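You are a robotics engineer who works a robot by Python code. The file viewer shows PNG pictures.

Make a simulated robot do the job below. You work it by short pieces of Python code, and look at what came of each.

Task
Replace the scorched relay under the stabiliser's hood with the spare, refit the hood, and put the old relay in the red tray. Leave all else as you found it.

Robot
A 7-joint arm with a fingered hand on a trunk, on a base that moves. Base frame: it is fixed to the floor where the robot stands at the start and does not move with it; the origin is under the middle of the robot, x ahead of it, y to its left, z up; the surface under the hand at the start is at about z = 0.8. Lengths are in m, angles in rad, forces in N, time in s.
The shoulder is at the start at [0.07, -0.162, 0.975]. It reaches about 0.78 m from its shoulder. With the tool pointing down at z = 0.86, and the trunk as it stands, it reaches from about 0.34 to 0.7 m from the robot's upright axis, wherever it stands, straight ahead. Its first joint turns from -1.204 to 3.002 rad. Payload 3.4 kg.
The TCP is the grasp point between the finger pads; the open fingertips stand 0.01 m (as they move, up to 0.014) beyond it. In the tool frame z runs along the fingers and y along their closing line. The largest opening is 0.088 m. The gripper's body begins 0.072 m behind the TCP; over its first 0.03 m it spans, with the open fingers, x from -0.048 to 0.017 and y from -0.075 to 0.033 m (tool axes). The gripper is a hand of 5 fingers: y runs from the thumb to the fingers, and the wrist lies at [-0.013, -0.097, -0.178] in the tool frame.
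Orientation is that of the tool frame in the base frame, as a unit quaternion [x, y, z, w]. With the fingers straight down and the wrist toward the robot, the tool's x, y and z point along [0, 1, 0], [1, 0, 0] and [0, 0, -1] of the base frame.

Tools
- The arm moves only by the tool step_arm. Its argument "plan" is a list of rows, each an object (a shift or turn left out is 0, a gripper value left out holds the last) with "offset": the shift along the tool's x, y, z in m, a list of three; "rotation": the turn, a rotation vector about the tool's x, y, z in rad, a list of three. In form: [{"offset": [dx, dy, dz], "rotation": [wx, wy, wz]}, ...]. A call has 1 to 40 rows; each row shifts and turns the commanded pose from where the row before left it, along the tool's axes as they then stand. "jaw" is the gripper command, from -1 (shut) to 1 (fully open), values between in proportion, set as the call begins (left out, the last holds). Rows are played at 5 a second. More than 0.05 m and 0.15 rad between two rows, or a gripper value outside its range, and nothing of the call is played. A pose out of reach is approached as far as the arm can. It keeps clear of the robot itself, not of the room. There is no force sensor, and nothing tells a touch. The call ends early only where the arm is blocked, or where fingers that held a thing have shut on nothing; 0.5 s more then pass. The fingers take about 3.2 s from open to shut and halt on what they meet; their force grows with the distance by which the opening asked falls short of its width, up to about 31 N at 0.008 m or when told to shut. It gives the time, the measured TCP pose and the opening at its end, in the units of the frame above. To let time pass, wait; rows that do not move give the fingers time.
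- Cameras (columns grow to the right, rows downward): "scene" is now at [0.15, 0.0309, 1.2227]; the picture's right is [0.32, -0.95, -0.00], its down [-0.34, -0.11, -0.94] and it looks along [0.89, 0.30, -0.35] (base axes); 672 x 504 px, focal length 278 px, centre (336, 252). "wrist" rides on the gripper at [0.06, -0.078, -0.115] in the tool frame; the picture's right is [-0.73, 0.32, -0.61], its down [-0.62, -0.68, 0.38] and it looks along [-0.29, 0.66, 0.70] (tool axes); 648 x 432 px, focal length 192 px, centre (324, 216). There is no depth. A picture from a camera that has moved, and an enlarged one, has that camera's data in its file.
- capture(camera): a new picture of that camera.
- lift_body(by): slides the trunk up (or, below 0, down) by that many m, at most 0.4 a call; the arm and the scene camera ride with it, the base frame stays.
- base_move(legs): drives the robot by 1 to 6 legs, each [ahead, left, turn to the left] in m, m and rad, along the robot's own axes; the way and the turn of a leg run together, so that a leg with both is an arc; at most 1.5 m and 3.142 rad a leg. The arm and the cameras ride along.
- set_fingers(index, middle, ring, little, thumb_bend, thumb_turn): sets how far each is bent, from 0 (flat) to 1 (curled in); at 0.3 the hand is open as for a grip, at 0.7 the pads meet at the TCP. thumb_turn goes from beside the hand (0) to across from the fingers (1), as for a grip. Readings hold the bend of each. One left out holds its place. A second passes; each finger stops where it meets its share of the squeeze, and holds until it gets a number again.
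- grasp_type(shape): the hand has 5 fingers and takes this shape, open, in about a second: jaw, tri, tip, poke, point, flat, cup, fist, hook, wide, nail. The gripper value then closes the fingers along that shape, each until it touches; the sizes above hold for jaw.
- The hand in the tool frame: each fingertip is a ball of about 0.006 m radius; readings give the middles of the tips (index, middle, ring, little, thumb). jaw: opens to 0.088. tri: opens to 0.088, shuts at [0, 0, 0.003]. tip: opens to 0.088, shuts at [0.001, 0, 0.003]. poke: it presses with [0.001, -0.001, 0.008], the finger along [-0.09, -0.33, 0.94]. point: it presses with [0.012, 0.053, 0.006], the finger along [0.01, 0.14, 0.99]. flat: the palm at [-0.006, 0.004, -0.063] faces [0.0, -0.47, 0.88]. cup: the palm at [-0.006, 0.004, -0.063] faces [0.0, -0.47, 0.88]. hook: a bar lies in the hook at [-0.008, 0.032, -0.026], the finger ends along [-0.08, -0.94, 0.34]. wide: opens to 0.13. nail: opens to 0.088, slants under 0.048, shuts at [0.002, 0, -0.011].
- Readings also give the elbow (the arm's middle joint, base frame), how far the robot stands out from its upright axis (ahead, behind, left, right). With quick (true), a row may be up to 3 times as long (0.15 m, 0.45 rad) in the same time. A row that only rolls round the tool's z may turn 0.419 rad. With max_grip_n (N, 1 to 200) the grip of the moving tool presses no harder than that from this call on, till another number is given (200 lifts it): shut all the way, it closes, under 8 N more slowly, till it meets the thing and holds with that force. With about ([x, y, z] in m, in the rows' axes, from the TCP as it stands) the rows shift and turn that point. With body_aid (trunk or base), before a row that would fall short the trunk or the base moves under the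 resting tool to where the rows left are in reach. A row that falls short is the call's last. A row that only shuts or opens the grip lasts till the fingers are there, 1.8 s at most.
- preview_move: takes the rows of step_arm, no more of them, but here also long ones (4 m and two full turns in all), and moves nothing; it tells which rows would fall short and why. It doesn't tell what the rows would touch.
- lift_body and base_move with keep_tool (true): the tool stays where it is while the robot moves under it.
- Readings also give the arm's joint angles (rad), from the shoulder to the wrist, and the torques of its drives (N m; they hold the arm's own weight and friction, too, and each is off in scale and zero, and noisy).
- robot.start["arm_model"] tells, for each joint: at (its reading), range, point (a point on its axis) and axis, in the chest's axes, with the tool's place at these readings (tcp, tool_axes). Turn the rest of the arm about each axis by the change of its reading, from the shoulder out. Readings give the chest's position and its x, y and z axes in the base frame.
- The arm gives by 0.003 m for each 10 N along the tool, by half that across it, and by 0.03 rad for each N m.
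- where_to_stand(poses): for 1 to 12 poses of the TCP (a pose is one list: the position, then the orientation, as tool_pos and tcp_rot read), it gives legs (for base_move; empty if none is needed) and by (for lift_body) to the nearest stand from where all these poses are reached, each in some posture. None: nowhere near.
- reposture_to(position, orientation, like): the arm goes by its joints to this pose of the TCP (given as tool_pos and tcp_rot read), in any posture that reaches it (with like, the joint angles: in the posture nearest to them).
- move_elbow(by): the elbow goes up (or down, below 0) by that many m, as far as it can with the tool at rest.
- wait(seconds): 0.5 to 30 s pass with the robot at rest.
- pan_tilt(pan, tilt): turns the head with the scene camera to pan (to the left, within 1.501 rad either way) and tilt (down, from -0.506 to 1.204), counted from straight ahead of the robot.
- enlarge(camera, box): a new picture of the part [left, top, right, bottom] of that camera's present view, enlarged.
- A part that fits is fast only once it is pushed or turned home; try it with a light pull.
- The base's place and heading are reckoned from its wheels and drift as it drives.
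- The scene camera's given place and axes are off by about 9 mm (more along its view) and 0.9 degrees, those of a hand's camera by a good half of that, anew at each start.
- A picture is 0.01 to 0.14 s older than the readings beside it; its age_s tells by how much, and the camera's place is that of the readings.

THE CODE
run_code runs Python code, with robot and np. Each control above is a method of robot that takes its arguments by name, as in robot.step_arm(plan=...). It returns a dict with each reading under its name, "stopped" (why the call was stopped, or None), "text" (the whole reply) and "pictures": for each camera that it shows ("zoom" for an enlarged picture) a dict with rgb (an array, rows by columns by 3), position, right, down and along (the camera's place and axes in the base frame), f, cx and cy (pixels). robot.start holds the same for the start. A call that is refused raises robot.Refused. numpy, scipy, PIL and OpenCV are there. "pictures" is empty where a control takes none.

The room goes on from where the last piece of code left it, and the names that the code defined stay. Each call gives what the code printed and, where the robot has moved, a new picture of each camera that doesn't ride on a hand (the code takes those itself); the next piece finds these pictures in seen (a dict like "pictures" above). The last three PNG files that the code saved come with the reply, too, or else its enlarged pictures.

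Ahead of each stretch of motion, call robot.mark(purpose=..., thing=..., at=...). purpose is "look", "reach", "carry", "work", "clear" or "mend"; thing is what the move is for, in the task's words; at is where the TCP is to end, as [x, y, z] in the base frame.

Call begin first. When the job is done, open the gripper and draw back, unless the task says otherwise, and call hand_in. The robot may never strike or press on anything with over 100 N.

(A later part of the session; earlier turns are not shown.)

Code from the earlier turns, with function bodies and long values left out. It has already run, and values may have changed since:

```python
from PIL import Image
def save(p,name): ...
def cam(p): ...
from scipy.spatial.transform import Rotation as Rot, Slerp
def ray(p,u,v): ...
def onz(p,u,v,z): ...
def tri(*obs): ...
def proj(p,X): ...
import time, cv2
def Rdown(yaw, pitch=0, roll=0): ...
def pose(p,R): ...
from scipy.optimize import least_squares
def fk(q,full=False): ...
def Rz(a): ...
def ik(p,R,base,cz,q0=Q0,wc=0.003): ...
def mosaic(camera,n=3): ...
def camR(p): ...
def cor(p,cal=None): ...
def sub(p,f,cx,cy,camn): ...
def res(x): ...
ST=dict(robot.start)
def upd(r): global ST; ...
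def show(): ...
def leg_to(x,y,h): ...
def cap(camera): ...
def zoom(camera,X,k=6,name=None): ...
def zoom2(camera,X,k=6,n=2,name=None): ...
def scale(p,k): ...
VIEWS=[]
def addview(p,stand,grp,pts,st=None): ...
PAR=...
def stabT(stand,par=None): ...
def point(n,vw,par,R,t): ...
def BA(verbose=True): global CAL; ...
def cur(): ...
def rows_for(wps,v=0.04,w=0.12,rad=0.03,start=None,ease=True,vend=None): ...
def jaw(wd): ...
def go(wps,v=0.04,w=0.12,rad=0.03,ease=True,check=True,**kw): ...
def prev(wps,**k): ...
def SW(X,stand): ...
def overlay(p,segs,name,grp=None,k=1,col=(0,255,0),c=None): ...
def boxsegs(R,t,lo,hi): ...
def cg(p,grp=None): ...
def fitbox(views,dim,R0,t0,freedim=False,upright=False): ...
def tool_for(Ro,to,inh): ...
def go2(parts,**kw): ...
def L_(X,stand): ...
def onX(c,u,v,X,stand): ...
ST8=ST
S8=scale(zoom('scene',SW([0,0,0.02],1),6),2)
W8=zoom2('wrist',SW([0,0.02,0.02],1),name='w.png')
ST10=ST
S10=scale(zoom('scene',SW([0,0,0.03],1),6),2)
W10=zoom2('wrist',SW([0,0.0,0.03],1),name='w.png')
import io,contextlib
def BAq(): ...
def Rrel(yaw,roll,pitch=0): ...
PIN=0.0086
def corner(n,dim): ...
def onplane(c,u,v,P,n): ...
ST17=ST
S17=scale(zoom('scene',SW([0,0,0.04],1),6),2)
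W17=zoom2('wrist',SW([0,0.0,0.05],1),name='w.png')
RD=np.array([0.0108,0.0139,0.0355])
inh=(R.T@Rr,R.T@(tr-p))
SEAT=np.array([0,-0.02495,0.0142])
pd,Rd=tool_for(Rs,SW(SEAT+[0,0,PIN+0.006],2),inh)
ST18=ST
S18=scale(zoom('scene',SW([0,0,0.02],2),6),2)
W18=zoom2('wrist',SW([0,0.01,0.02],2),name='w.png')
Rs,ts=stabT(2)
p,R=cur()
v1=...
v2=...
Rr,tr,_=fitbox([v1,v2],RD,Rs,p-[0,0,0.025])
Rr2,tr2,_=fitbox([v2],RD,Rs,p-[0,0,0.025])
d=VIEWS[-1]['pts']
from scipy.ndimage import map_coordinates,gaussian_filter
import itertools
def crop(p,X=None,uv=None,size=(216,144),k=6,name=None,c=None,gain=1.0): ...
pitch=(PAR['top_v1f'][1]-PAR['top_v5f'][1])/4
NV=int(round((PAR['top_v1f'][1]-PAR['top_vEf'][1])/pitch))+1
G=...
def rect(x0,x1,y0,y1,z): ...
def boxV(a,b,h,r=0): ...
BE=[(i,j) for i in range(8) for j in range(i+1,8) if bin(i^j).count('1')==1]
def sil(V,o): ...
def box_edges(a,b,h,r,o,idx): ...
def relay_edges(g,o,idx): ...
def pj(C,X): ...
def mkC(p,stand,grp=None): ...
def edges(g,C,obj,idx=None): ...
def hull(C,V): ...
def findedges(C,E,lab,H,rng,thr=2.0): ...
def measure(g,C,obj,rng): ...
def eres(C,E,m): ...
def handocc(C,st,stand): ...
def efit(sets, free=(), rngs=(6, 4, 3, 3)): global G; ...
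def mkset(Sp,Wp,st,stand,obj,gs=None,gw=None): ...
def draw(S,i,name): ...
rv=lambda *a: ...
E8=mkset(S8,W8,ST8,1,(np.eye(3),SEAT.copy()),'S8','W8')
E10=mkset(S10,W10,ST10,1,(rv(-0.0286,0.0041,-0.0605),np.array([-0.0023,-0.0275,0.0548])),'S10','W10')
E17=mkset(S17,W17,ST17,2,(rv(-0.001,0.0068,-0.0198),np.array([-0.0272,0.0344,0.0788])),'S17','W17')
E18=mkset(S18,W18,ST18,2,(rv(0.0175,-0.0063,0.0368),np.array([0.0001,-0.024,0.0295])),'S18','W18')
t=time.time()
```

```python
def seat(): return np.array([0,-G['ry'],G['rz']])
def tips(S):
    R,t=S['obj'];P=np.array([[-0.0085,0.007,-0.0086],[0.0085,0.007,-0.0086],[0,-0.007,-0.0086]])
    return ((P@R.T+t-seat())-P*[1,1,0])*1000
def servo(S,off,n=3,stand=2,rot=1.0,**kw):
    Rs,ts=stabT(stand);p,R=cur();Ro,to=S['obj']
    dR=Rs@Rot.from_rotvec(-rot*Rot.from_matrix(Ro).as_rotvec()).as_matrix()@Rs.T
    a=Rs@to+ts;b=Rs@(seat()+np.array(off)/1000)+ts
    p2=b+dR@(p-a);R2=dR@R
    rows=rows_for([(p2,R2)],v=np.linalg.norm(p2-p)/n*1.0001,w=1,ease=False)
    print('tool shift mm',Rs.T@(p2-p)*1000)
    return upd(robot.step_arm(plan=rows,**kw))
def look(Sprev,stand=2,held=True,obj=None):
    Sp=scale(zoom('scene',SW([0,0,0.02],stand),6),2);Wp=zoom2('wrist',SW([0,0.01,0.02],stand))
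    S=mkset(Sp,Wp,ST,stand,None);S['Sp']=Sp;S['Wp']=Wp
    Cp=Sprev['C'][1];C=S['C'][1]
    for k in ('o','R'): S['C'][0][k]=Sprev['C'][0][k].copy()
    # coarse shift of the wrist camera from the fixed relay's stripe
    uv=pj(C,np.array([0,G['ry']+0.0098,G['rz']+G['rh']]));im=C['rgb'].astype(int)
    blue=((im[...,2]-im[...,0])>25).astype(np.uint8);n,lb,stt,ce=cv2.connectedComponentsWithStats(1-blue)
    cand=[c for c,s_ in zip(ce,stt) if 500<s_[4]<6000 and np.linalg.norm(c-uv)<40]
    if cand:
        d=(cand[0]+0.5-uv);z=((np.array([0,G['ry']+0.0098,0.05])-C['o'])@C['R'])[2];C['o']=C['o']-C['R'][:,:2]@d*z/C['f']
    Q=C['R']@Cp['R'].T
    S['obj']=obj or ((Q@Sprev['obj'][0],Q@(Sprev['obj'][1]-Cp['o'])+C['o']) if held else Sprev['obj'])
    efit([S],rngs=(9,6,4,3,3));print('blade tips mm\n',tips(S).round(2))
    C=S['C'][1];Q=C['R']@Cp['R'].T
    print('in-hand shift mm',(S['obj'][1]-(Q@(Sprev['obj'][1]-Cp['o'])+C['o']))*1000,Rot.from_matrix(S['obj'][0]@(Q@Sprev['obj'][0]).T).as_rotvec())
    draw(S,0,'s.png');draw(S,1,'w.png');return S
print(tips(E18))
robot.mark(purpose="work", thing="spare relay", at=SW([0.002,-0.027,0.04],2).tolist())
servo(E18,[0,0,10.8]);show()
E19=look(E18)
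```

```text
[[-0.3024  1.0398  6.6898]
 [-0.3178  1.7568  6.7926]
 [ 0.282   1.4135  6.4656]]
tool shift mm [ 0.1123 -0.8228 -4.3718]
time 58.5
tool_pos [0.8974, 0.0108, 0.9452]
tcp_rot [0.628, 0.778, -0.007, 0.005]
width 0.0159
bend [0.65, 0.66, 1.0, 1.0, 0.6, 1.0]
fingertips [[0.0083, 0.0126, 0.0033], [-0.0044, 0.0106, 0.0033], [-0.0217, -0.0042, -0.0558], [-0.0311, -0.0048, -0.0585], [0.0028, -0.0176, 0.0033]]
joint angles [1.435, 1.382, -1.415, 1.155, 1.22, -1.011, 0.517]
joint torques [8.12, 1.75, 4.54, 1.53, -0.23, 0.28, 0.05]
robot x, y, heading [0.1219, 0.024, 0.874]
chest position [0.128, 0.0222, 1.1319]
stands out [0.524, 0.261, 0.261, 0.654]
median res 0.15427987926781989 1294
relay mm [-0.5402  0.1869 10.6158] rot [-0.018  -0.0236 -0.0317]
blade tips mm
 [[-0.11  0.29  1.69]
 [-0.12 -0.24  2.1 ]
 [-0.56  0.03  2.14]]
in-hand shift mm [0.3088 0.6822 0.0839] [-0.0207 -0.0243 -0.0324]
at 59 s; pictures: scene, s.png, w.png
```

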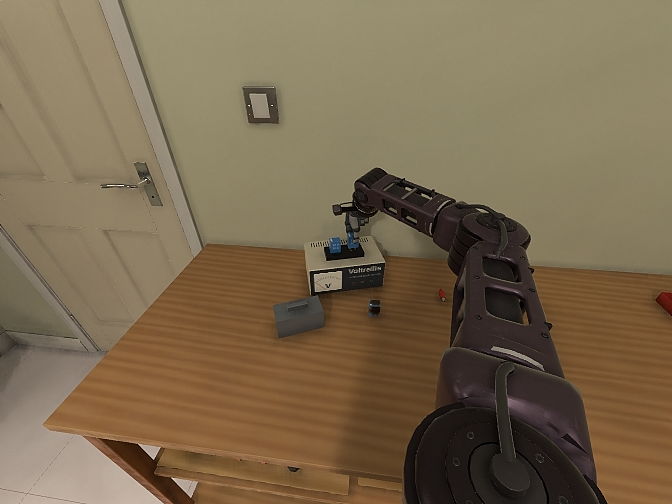

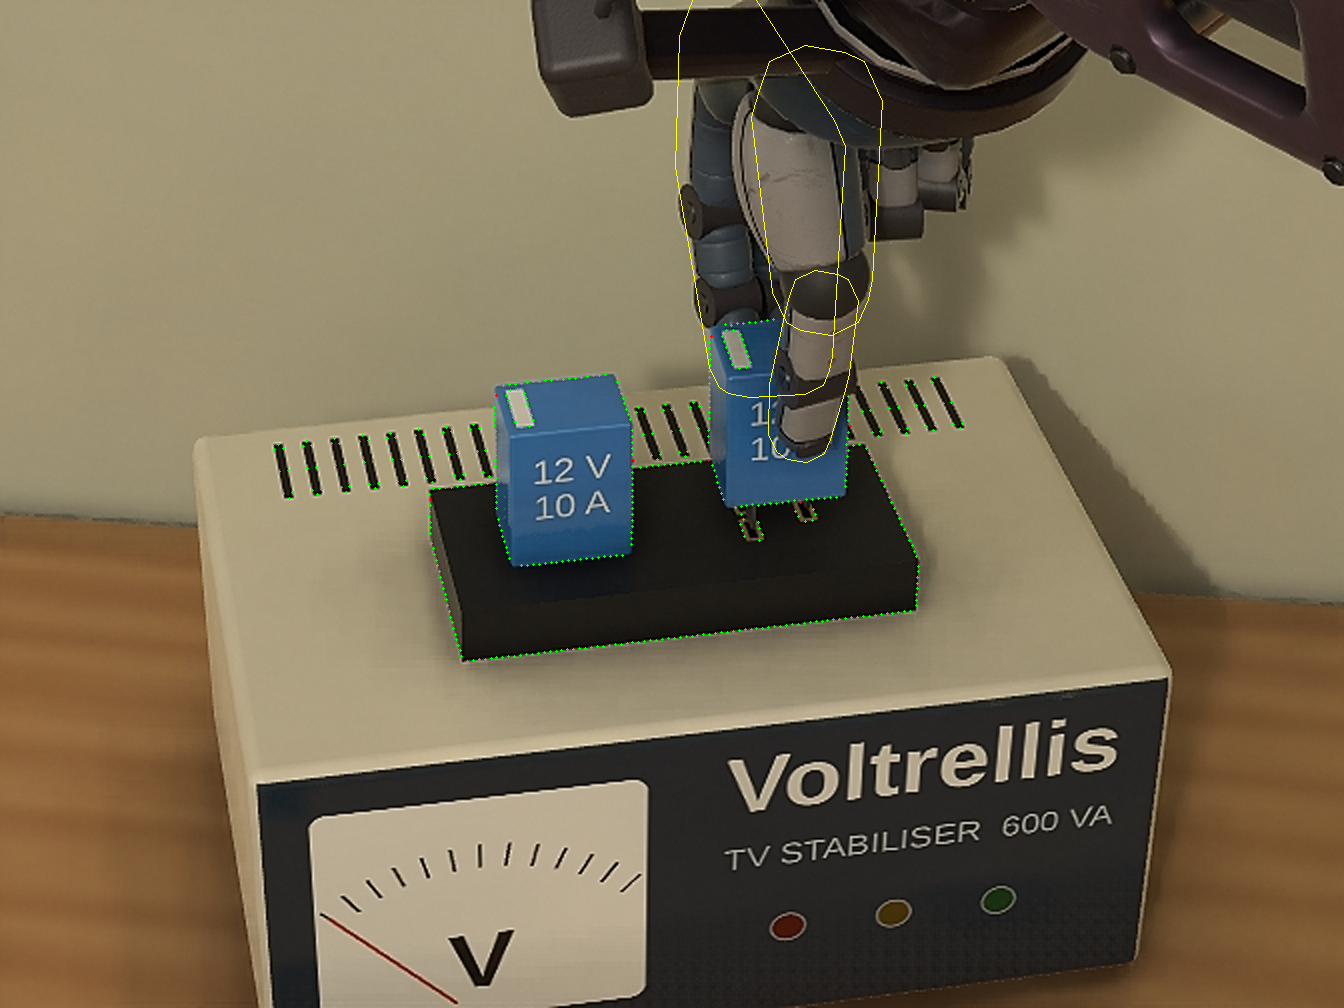

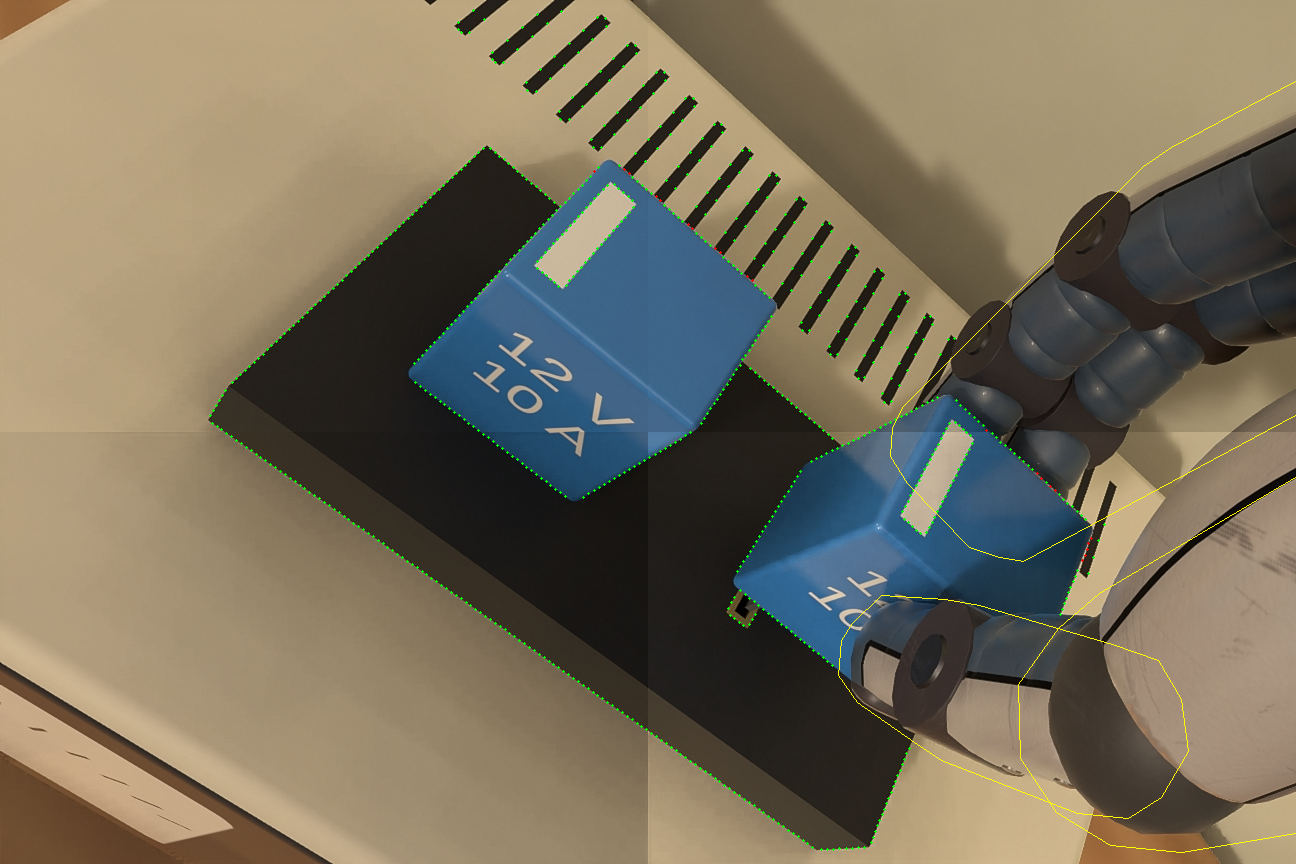

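```python
servo(E19,[-0.1,0.05,6.0],n=3,rot=0.6);show()
E20=look(E19)
```

```text
tool shift mm [ 0.8614 -0.3746 -4.6782]
time 59.4
tool_pos [0.8973, 0.0106, 0.9424]
tcp_rot [0.62, 0.784, -0.01, 0.002]
width 0.016
bend [0.65, 0.66, 1.0, 1.0, 0.6, 1.0]
fingertips [[0.0083, 0.0126, 0.0033], [-0.005, 0.0111, 0.0025], [-0.0217, -0.0042, -0.0558], [-0.0311, -0.0048, -0.0585], [0.0028, -0.0176, 0.0033]]
joint angles [1.428, 1.375, -1.415, 1.131, 1.25, -1.0, 0.476]
joint torques [7.08, 1.61, 4.02, 1.2, -0.03, 0.31, 0.02]
robot x, y, heading [0.1219, 0.024, 0.874]
chest position [0.1276, 0.0221, 1.132]
stands out [0.525, 0.261, 0.261, 0.655]
median res 0.16775815925059834 1274
relay mm [-0.5169  0.1494  7.4201] rot [-0.0136 -0.0141 -0.0065]
blade tips mm
 [[-0.35  0.09 -1.39]
 [-0.35 -0.02 -1.15]
 [-0.44  0.03 -1.08]]
in-hand shift mm [-0.0543 -0.0061  0.2346] [0.0002 0.0007 0.0075]
at 59 s; pictures: scene, s.png, w.png
```

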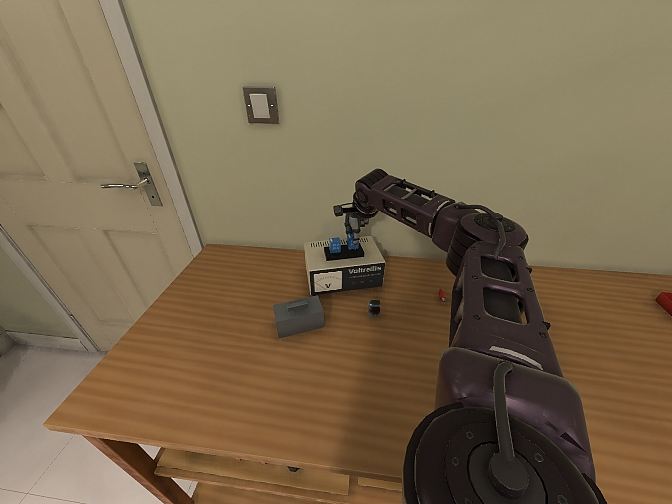

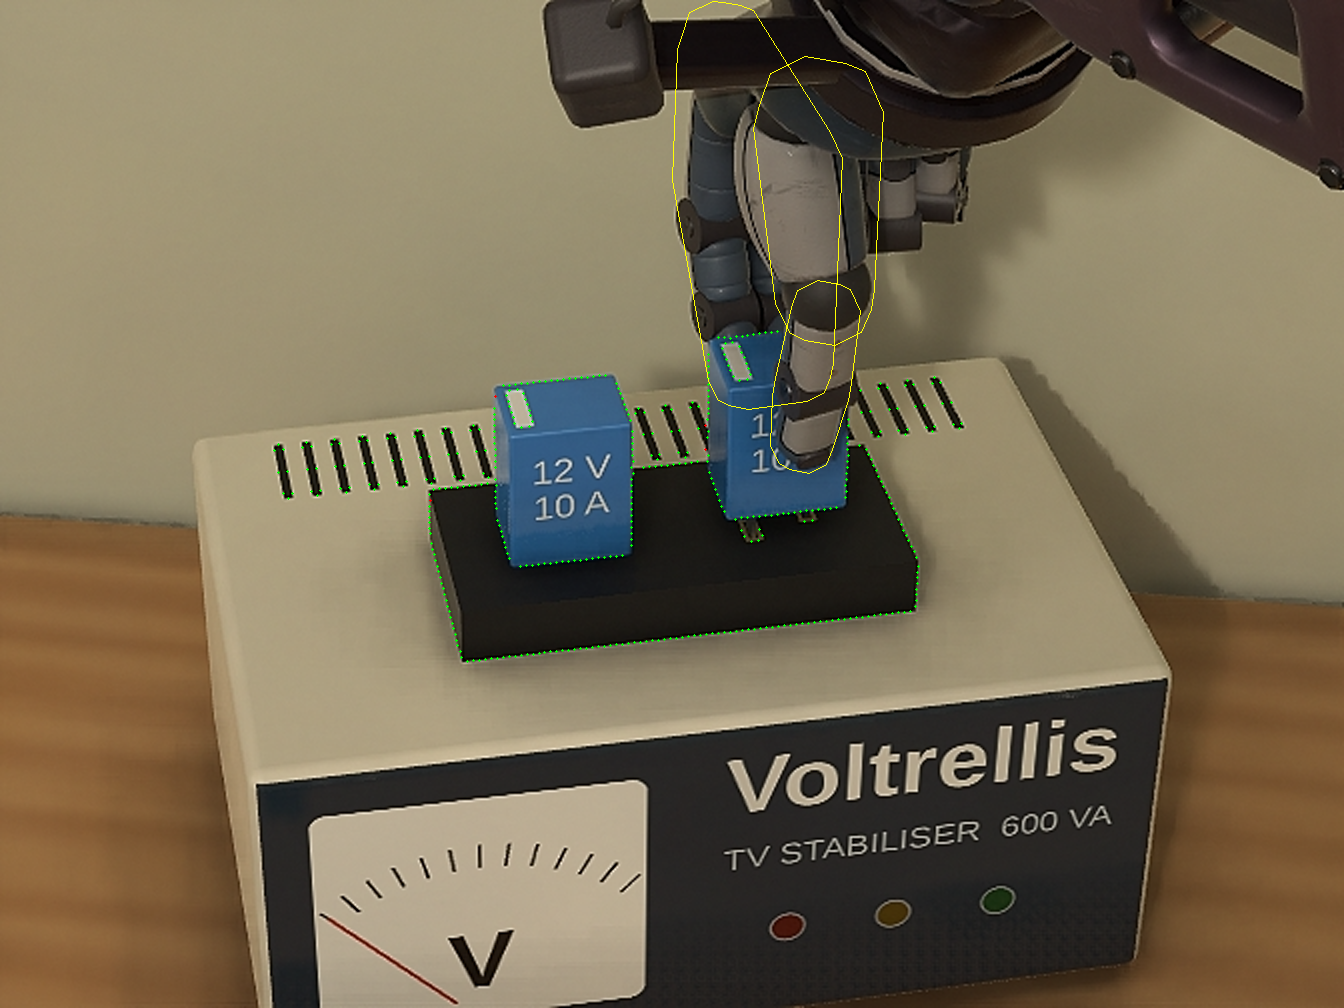

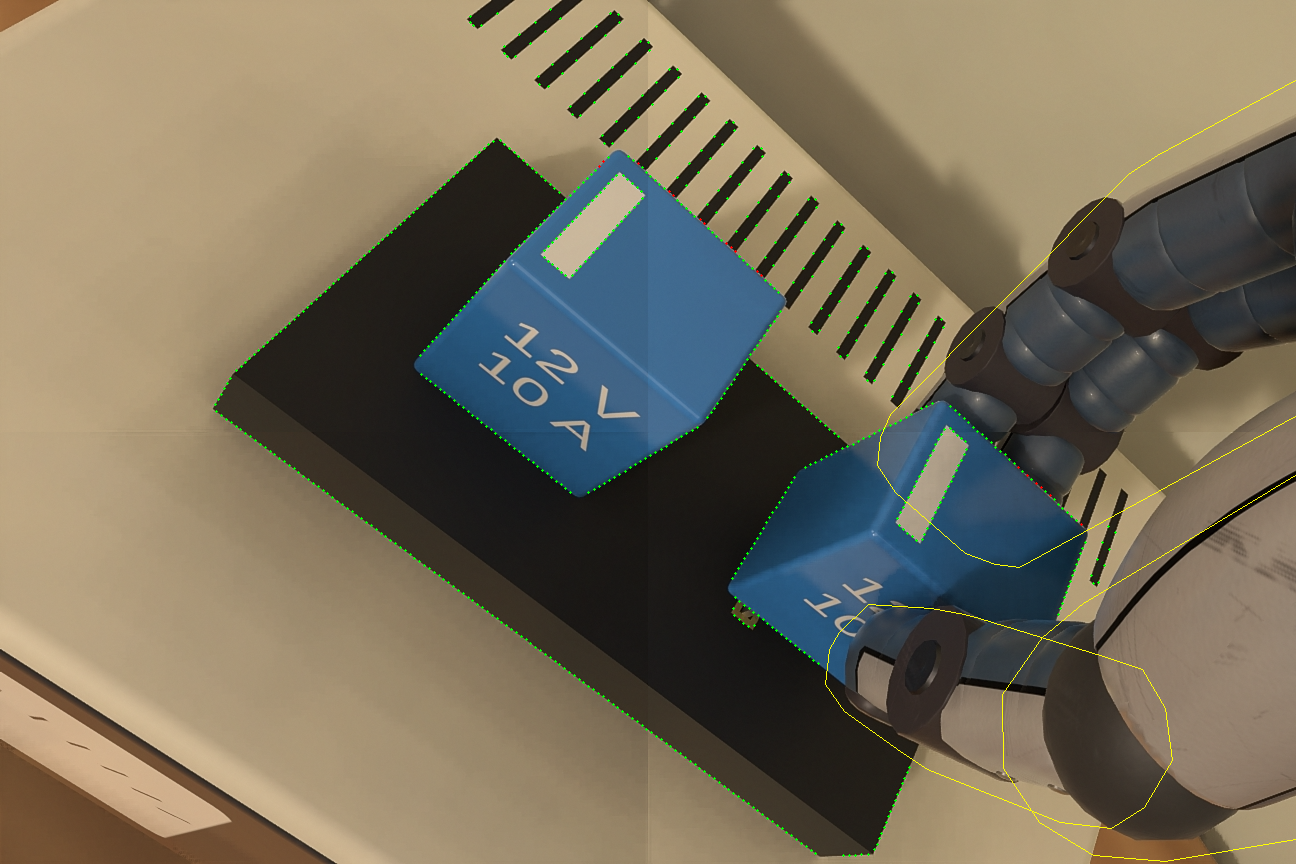

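```python
servo(E20,[-0.1,0.0,-2.5],n=5,rot=0.8);show()
E21=look(E20)
```

```text
tool shift mm [ 0.7231 -0.42   -9.9768]
time 60.8
tool_pos [0.9, 0.0102, 0.939]
tcp_rot [0.619, 0.785, -0.008, -0.009]
width 0.0158
bend [0.64, 0.66, 1.0, 1.0, 0.6, 1.0]
fingertips [[0.0083, 0.0126, 0.0033], [-0.0086, 0.0106, 0.0018], [-0.0217, -0.0042, -0.0558], [-0.0311, -0.0048, -0.0585], [0.0012, -0.0173, 0.0016]]
joint angles [1.412, 1.361, -1.41, 1.084, 1.293, -0.983, 0.436]
joint torques [4.1, 1.23, 1.42, 1.1, 0.14, -0.3, -0.06]
robot x, y, heading [0.1219, 0.024, 0.874]
chest position [0.1252, 0.0223, 1.1326]
stands out [0.525, 0.261, 0.261, 0.658]
median res 0.19745295010140218 1216
relay mm [-0.0923 -0.5031  4.3778] rot [ 0.0147  0.0154 -0.0208]
blade tips mm
 [[-0.07 -0.2  -3.99]
 [-0.08 -0.55 -4.25]
 [-0.37 -0.37 -4.32]]
in-hand shift mm [-0.2583 -0.0302  1.1551] [ 0.0096  0.0174 -0.017 ]
at 61 s; pictures: scene, s.png, w.png
```

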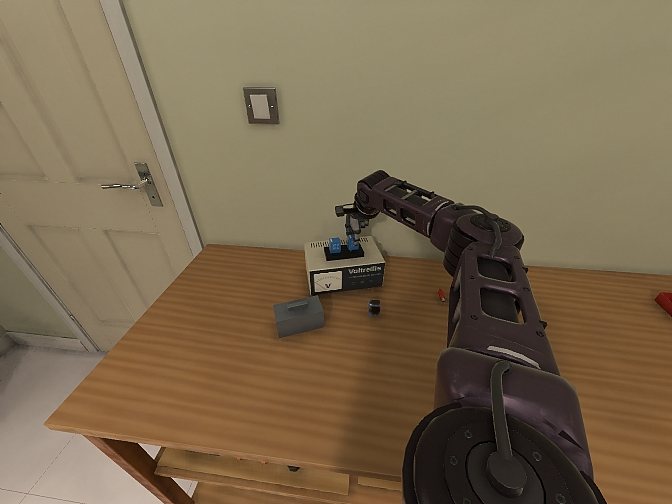

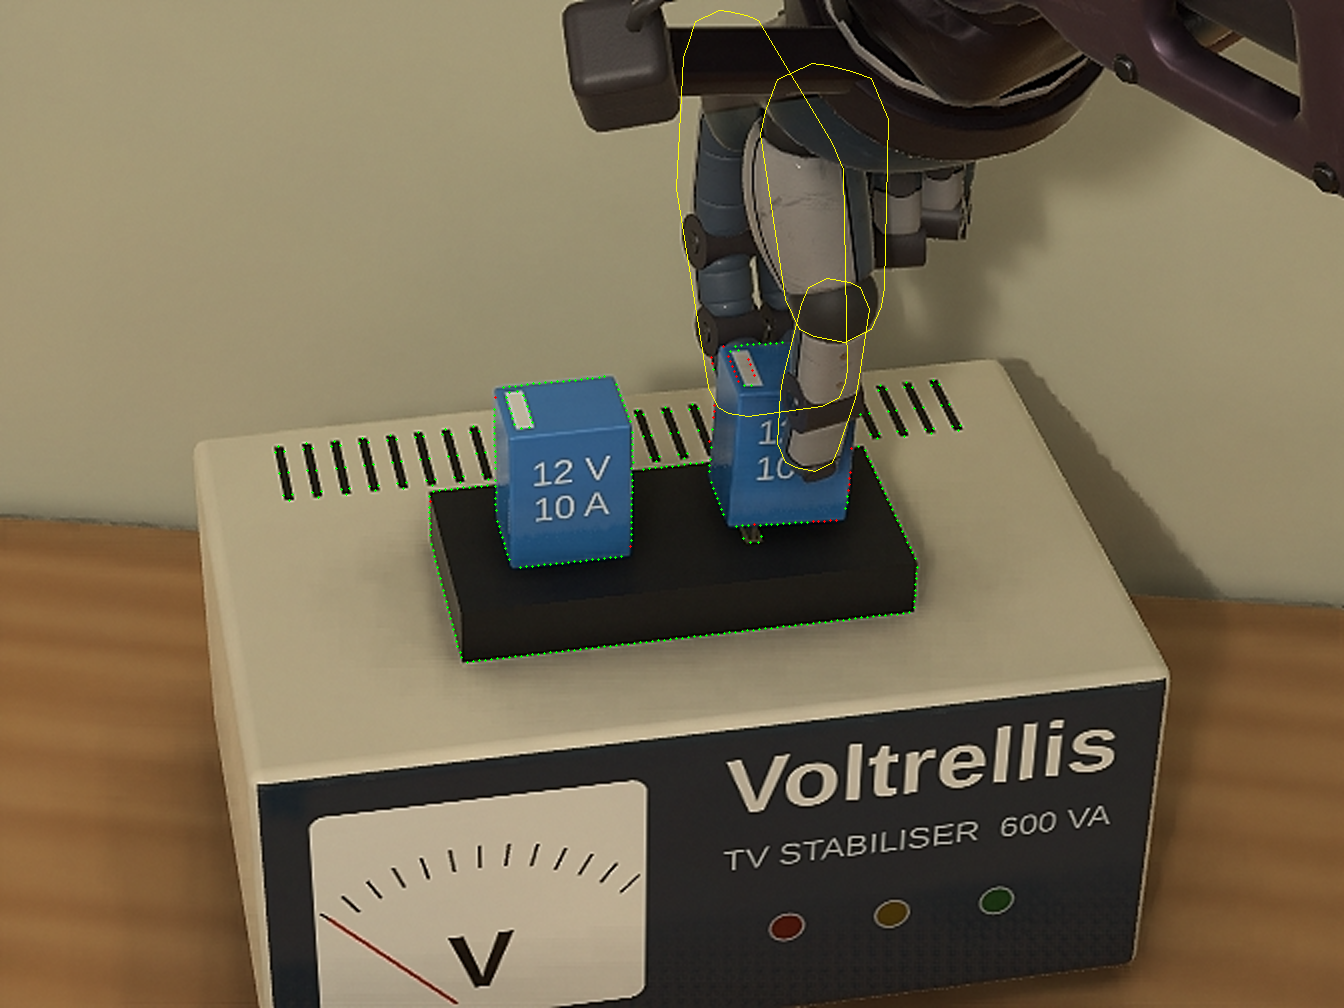

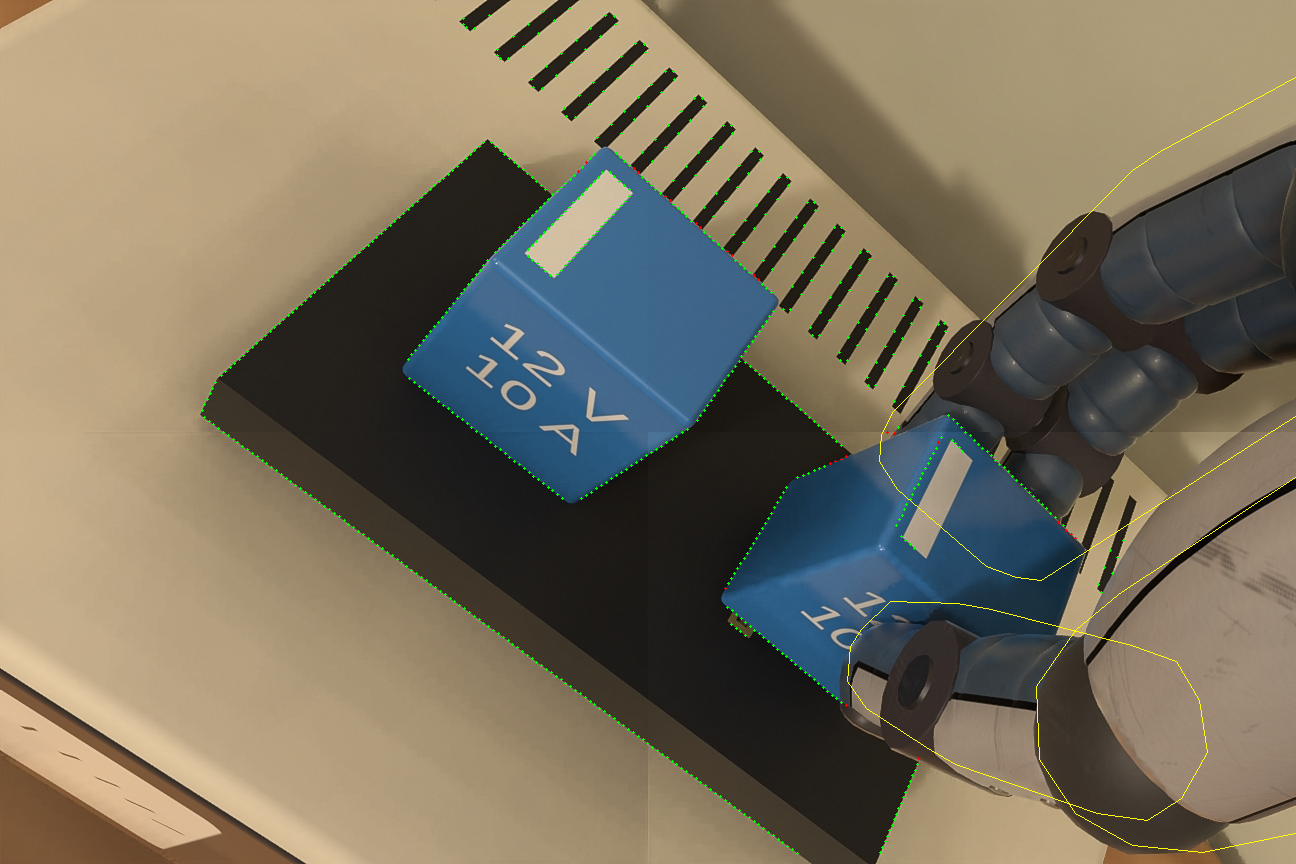

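```python
def refit(S):
    best=None
    for rx in (-0.06,-0.03,0,0.03,0.06):
      for ry in (-0.04,0,0.04):
        T=dict(S,C=[dict(C) for C in S['C']],obj=(rv(rx,ry,0),S['obj'][1].copy()))
        with contextlib.redirect_stdout(io.StringIO()): efit([T],rngs=(7,4,3))
        sc=0
        for C,(m,idx) in zip(T['C'],T['m']):
            E,lab,_=edges(G,C,T['obj'],idx);r=eres(C,E,m);sc+=np.sum((abs(r)<0.7)&(lab[m[:,0].astype(int)]==3))
        if best is None or sc>best[0]: best=(sc,T)
    S=best[1];efit([S],rngs=(3,));print(best[0],tips(S).round(2));draw(S,0,'s.png');draw(S,1,'w.png');return S
E21=refit(E21)
def toolpose(S,stand=2):
    C=S['C'][1];c=cor(W17);Rc=camR(c);Rt=Rot.from_quat(ST17['tcp_rot']).as_matrix()
    return C['o']+C['R']@Rc.T@(np.array(ST17['tool_pos'])-c['position']),C['R']@Rc.T@Rt
for S in (E18,E19,E20,E21):
    a,b=toolpose(S);print((a-seat())*1000,Rot.from_matrix(b@Rdown(0).T).as_rotvec())
def wrench(st,ref):
    q=np.array(st['joint angles']);a,b,pts,axs=fk(q,True);J=np.array([np.cross(ax,a-pt) for ax,pt in zip(axs,pts)])
    dt=np.array(st['joint torques'])-np.array(ref);wgt=1/np.array([.4,.4,.3,.2,.08,.08,.04])
    F=np.linalg.lstsq(J*wgt[:,None],dt*wgt,rcond=None)[0];return stabT(2)[0].T@Rz(st['robot x, y, heading'][2])@F
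TREF=np.mean([ST18['joint torques'],E19['st']['joint torques']],0)
print(wrench(E20['st'],TREF),wrench(ST,TREF))
```

```text
median res 0.17373525378953536 1270
relay mm [-0.0288 -0.3365  4.281 ] rot [ 0.052   0.0122 -0.0042]
216 [[-0.1   0.13 -3.84]
 [-0.1   0.07 -4.05]
 [-0.17  0.12 -4.67]]
[ 2.047  -1.0344 40.1382] [ 0.0006 -0.0056  0.0733]
[ 1.3296 -2.4249 35.4909] [-0.0164  0.0014  0.0318]
[ 1.6784 -2.5224 32.0316] [-0.0122  0.0102  0.0496]
[ 2.6659 -3.6017 27.7498] [0.007  0.0218 0.0525]
[ 0.7686  0.3091 -2.5239] [  1.0249   0.3165 -10.1928]
at 61 s; pictures: s.png, w.png
```

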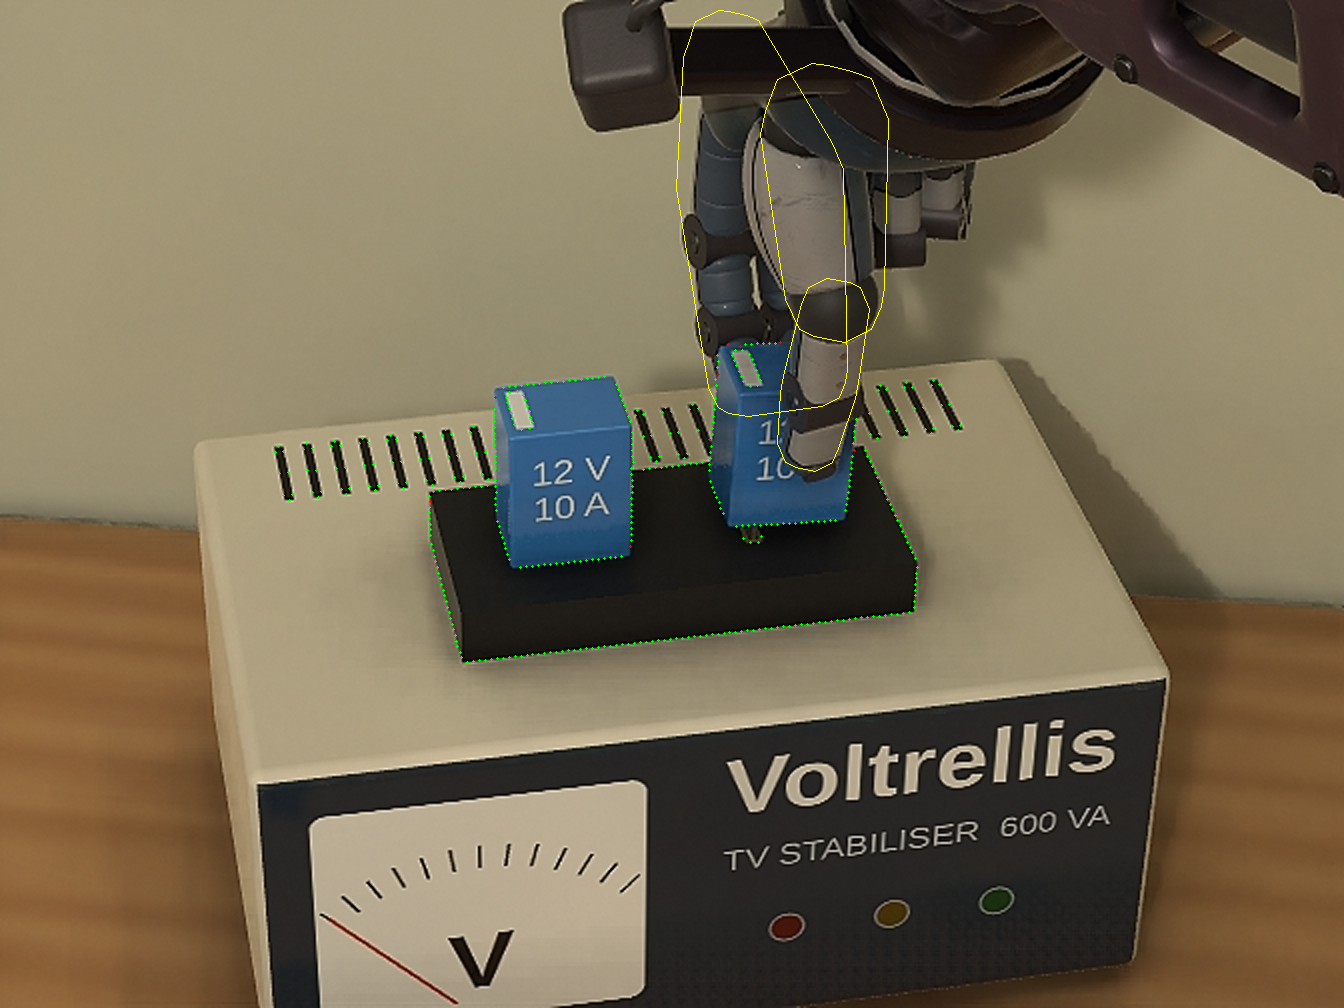

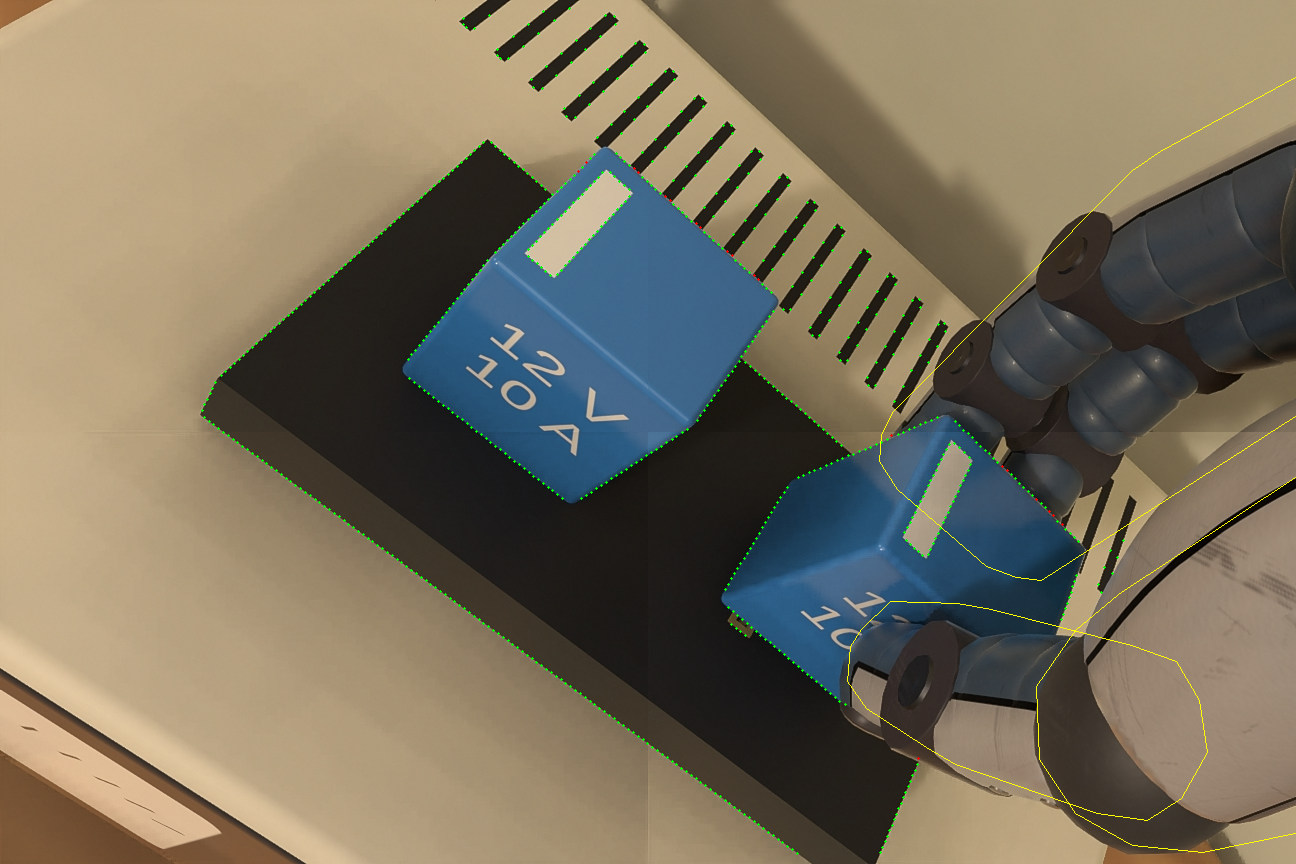

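```python
def nudge(dmm,n=4,rot=(0,0,0),stand=2,**kw):
    Rs,ts=stabT(stand);p,R=cur();p2=p+Rs@np.array(dmm)/1000
    return upd(robot.step_arm(plan=rows_for([(p2,Rs@rv(*rot)@Rs.T@R)],v=np.linalg.norm(p2-p)/n*1.0001,w=1,ease=False),**kw))
nudge([-0.8,1.8,-7],n=4,rot=(-0.02,-0.01,0),max_grip_n=20);show();print(wrench(ST,TREF))
E22=refit(look(E21));a,b=toolpose(E22);print((a-seat())*1000,Rot.from_matrix(b@Rdown(0).T).as_rotvec())
```

```text
time 62.1
tool_pos [0.8989, 0.0099, 0.9329]
tcp_rot [0.619, 0.785, -0.007, 0.002]
width 0.015
bend [0.64, 0.65, 1.0, 1.0, 0.59, 1.0]
fingertips [[0.0083, 0.0126, 0.0033], [-0.0042, 0.0106, 0.0021], [-0.0217, -0.0042, -0.0558], [-0.0311, -0.0048, -0.0585], [0.0018, -0.0176, 0.0016]]
joint angles [1.396, 1.368, -1.417, 1.114, 1.26, -0.963, 0.471]
joint torques [2.9, -0.59, -0.22, 2.42, 0.99, -0.92, 0.01]
robot x, y, heading [0.1219, 0.024, 0.874]
chest position [0.125, 0.0219, 1.1327]
stands out [0.524, 0.261, 0.261, 0.656]
[ -2.7497   3.0166 -13.752 ]
median res 0.17487717680862325 1247
relay mm [-0.0896  0.0619 -0.1449] rot [-0.0007 -0.0012  0.0002]
blade tips mm
 [[-0.08  0.05 -8.76]
 [-0.08  0.06 -8.74]
 [-0.08  0.06 -8.74]]
in-hand shift mm [ 0.4202 -0.209   0.6849] [-0.0356  0.0024  0.0023]
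median res 0.1748305256355387 1247
relay mm [-0.0893  0.0617 -0.1455] rot [-0.0007 -0.0012  0.0002]
220 [[-0.08  0.05 -8.76]
 [-0.08  0.06 -8.74]
 [-0.08  0.06 -8.74]]
[ 1.8178 -2.5876 22.7311] [-0.0106  0.0064  0.0542]
at 62 s; pictures: scene, s.png, w.png
```

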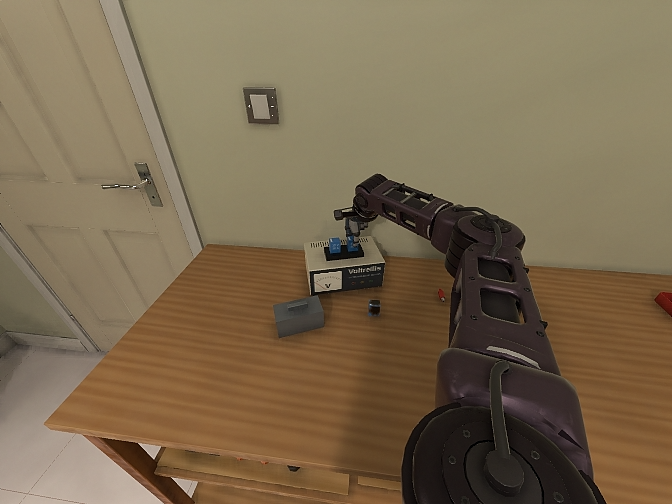

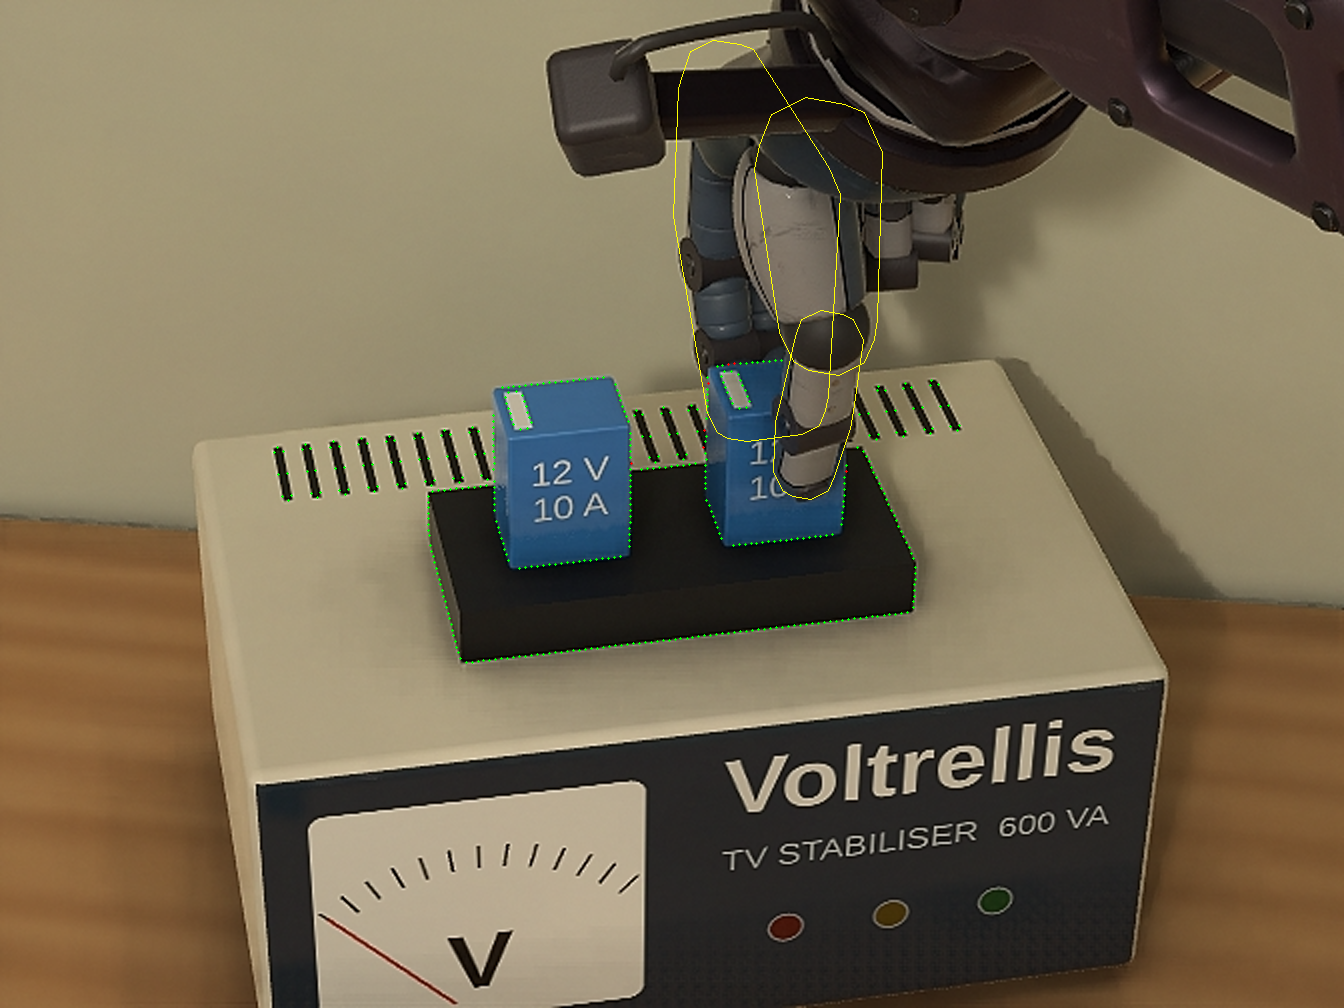

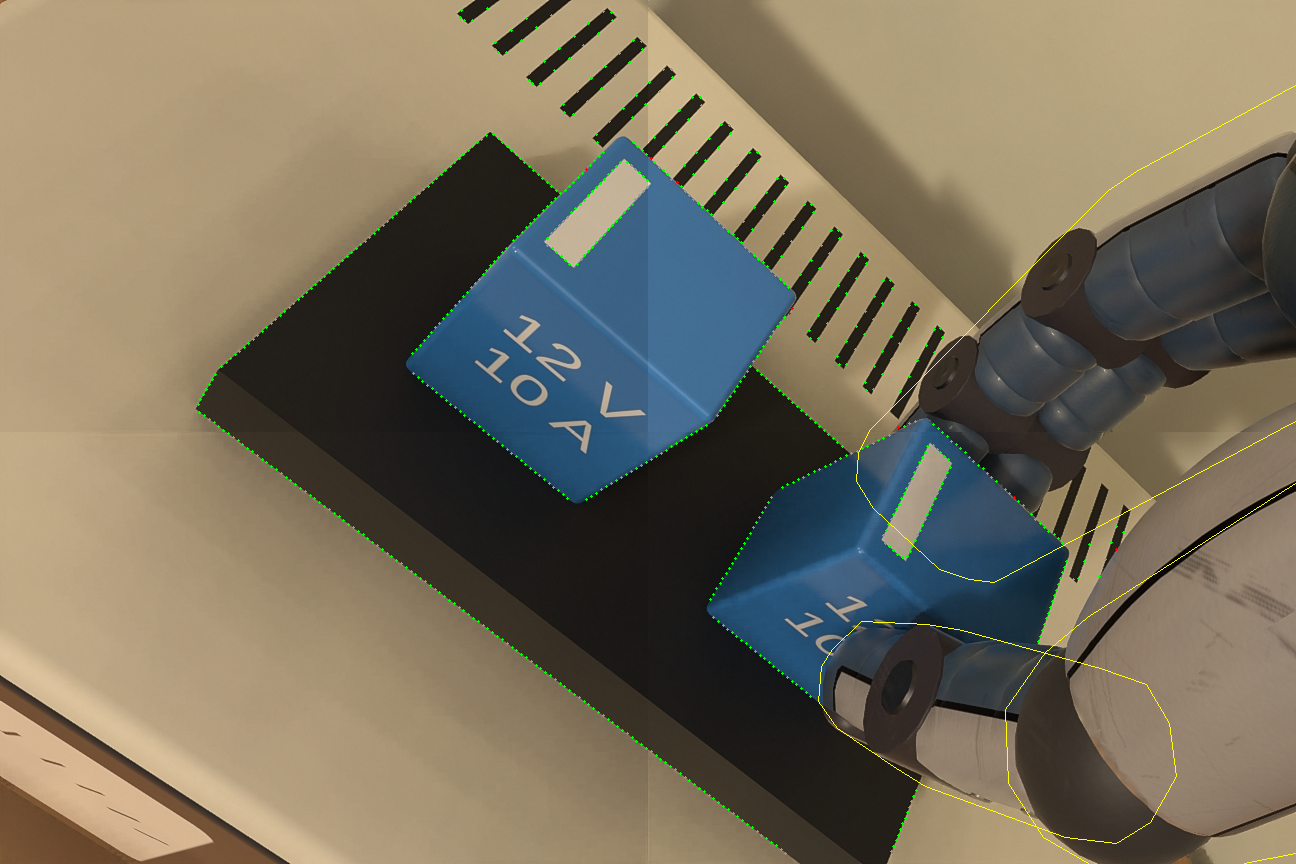

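```python
nudge([0.3,-0.9,12],n=4,rot=(0.008,0,0));show();print(wrench(ST,TREF))
E23=look(E22,held=False);a,b=toolpose(E23);print((a-seat())*1000,Rot.from_matrix(b@Rdown(0).T).as_rotvec())
Sh=scale(zoom('scene',[0.72,0.15,0.84],6),2);save(Sh,'h.png')
```

```text
time 63.2
tool_pos [0.8996, 0.0105, 0.9354]
tcp_rot [0.618, 0.786, -0.013, -0.001]
width 0.0144
bend [0.64, 0.65, 1.0, 1.0, 0.6, 1.0]
fingertips [[0.0066, 0.0128, 0.0033], [-0.0066, 0.0111, 0.0032], [-0.0217, -0.0042, -0.0558], [-0.0311, -0.0048, -0.0585], [0.0009, -0.0171, 0.0018]]
joint angles [1.405, 1.37, -1.41, 1.121, 1.258, -0.984, 0.466]
joint torques [9.19, 3.89, 5.62, 1.22, -0.64, 0.89, 0.07]
robot x, y, heading [0.1218, 0.0241, 0.874]
chest position [0.128, 0.024, 1.1303]
stands out [0.524, 0.261, 0.261, 0.656]
[ 1.9558 -1.273   3.4123]
median res 0.1686014434250821 1258
relay mm [-0.0621  0.0418 -0.1401] rot [-0.0004  0.0025 -0.0003]
blade tips mm
 [[-0.08  0.04 -8.72]
 [-0.08  0.04 -8.76]
 [-0.09  0.04 -8.74]]
in-hand shift mm [ 0.1134  0.313  -1.621 ] [ 0.0047 -0.0062 -0.0028]
[ 1.9646 -2.8147 24.349 ] [-0.0147  0.0164  0.0565]
at 63 s; pictures: scene, s.png, w.png, h.png
```

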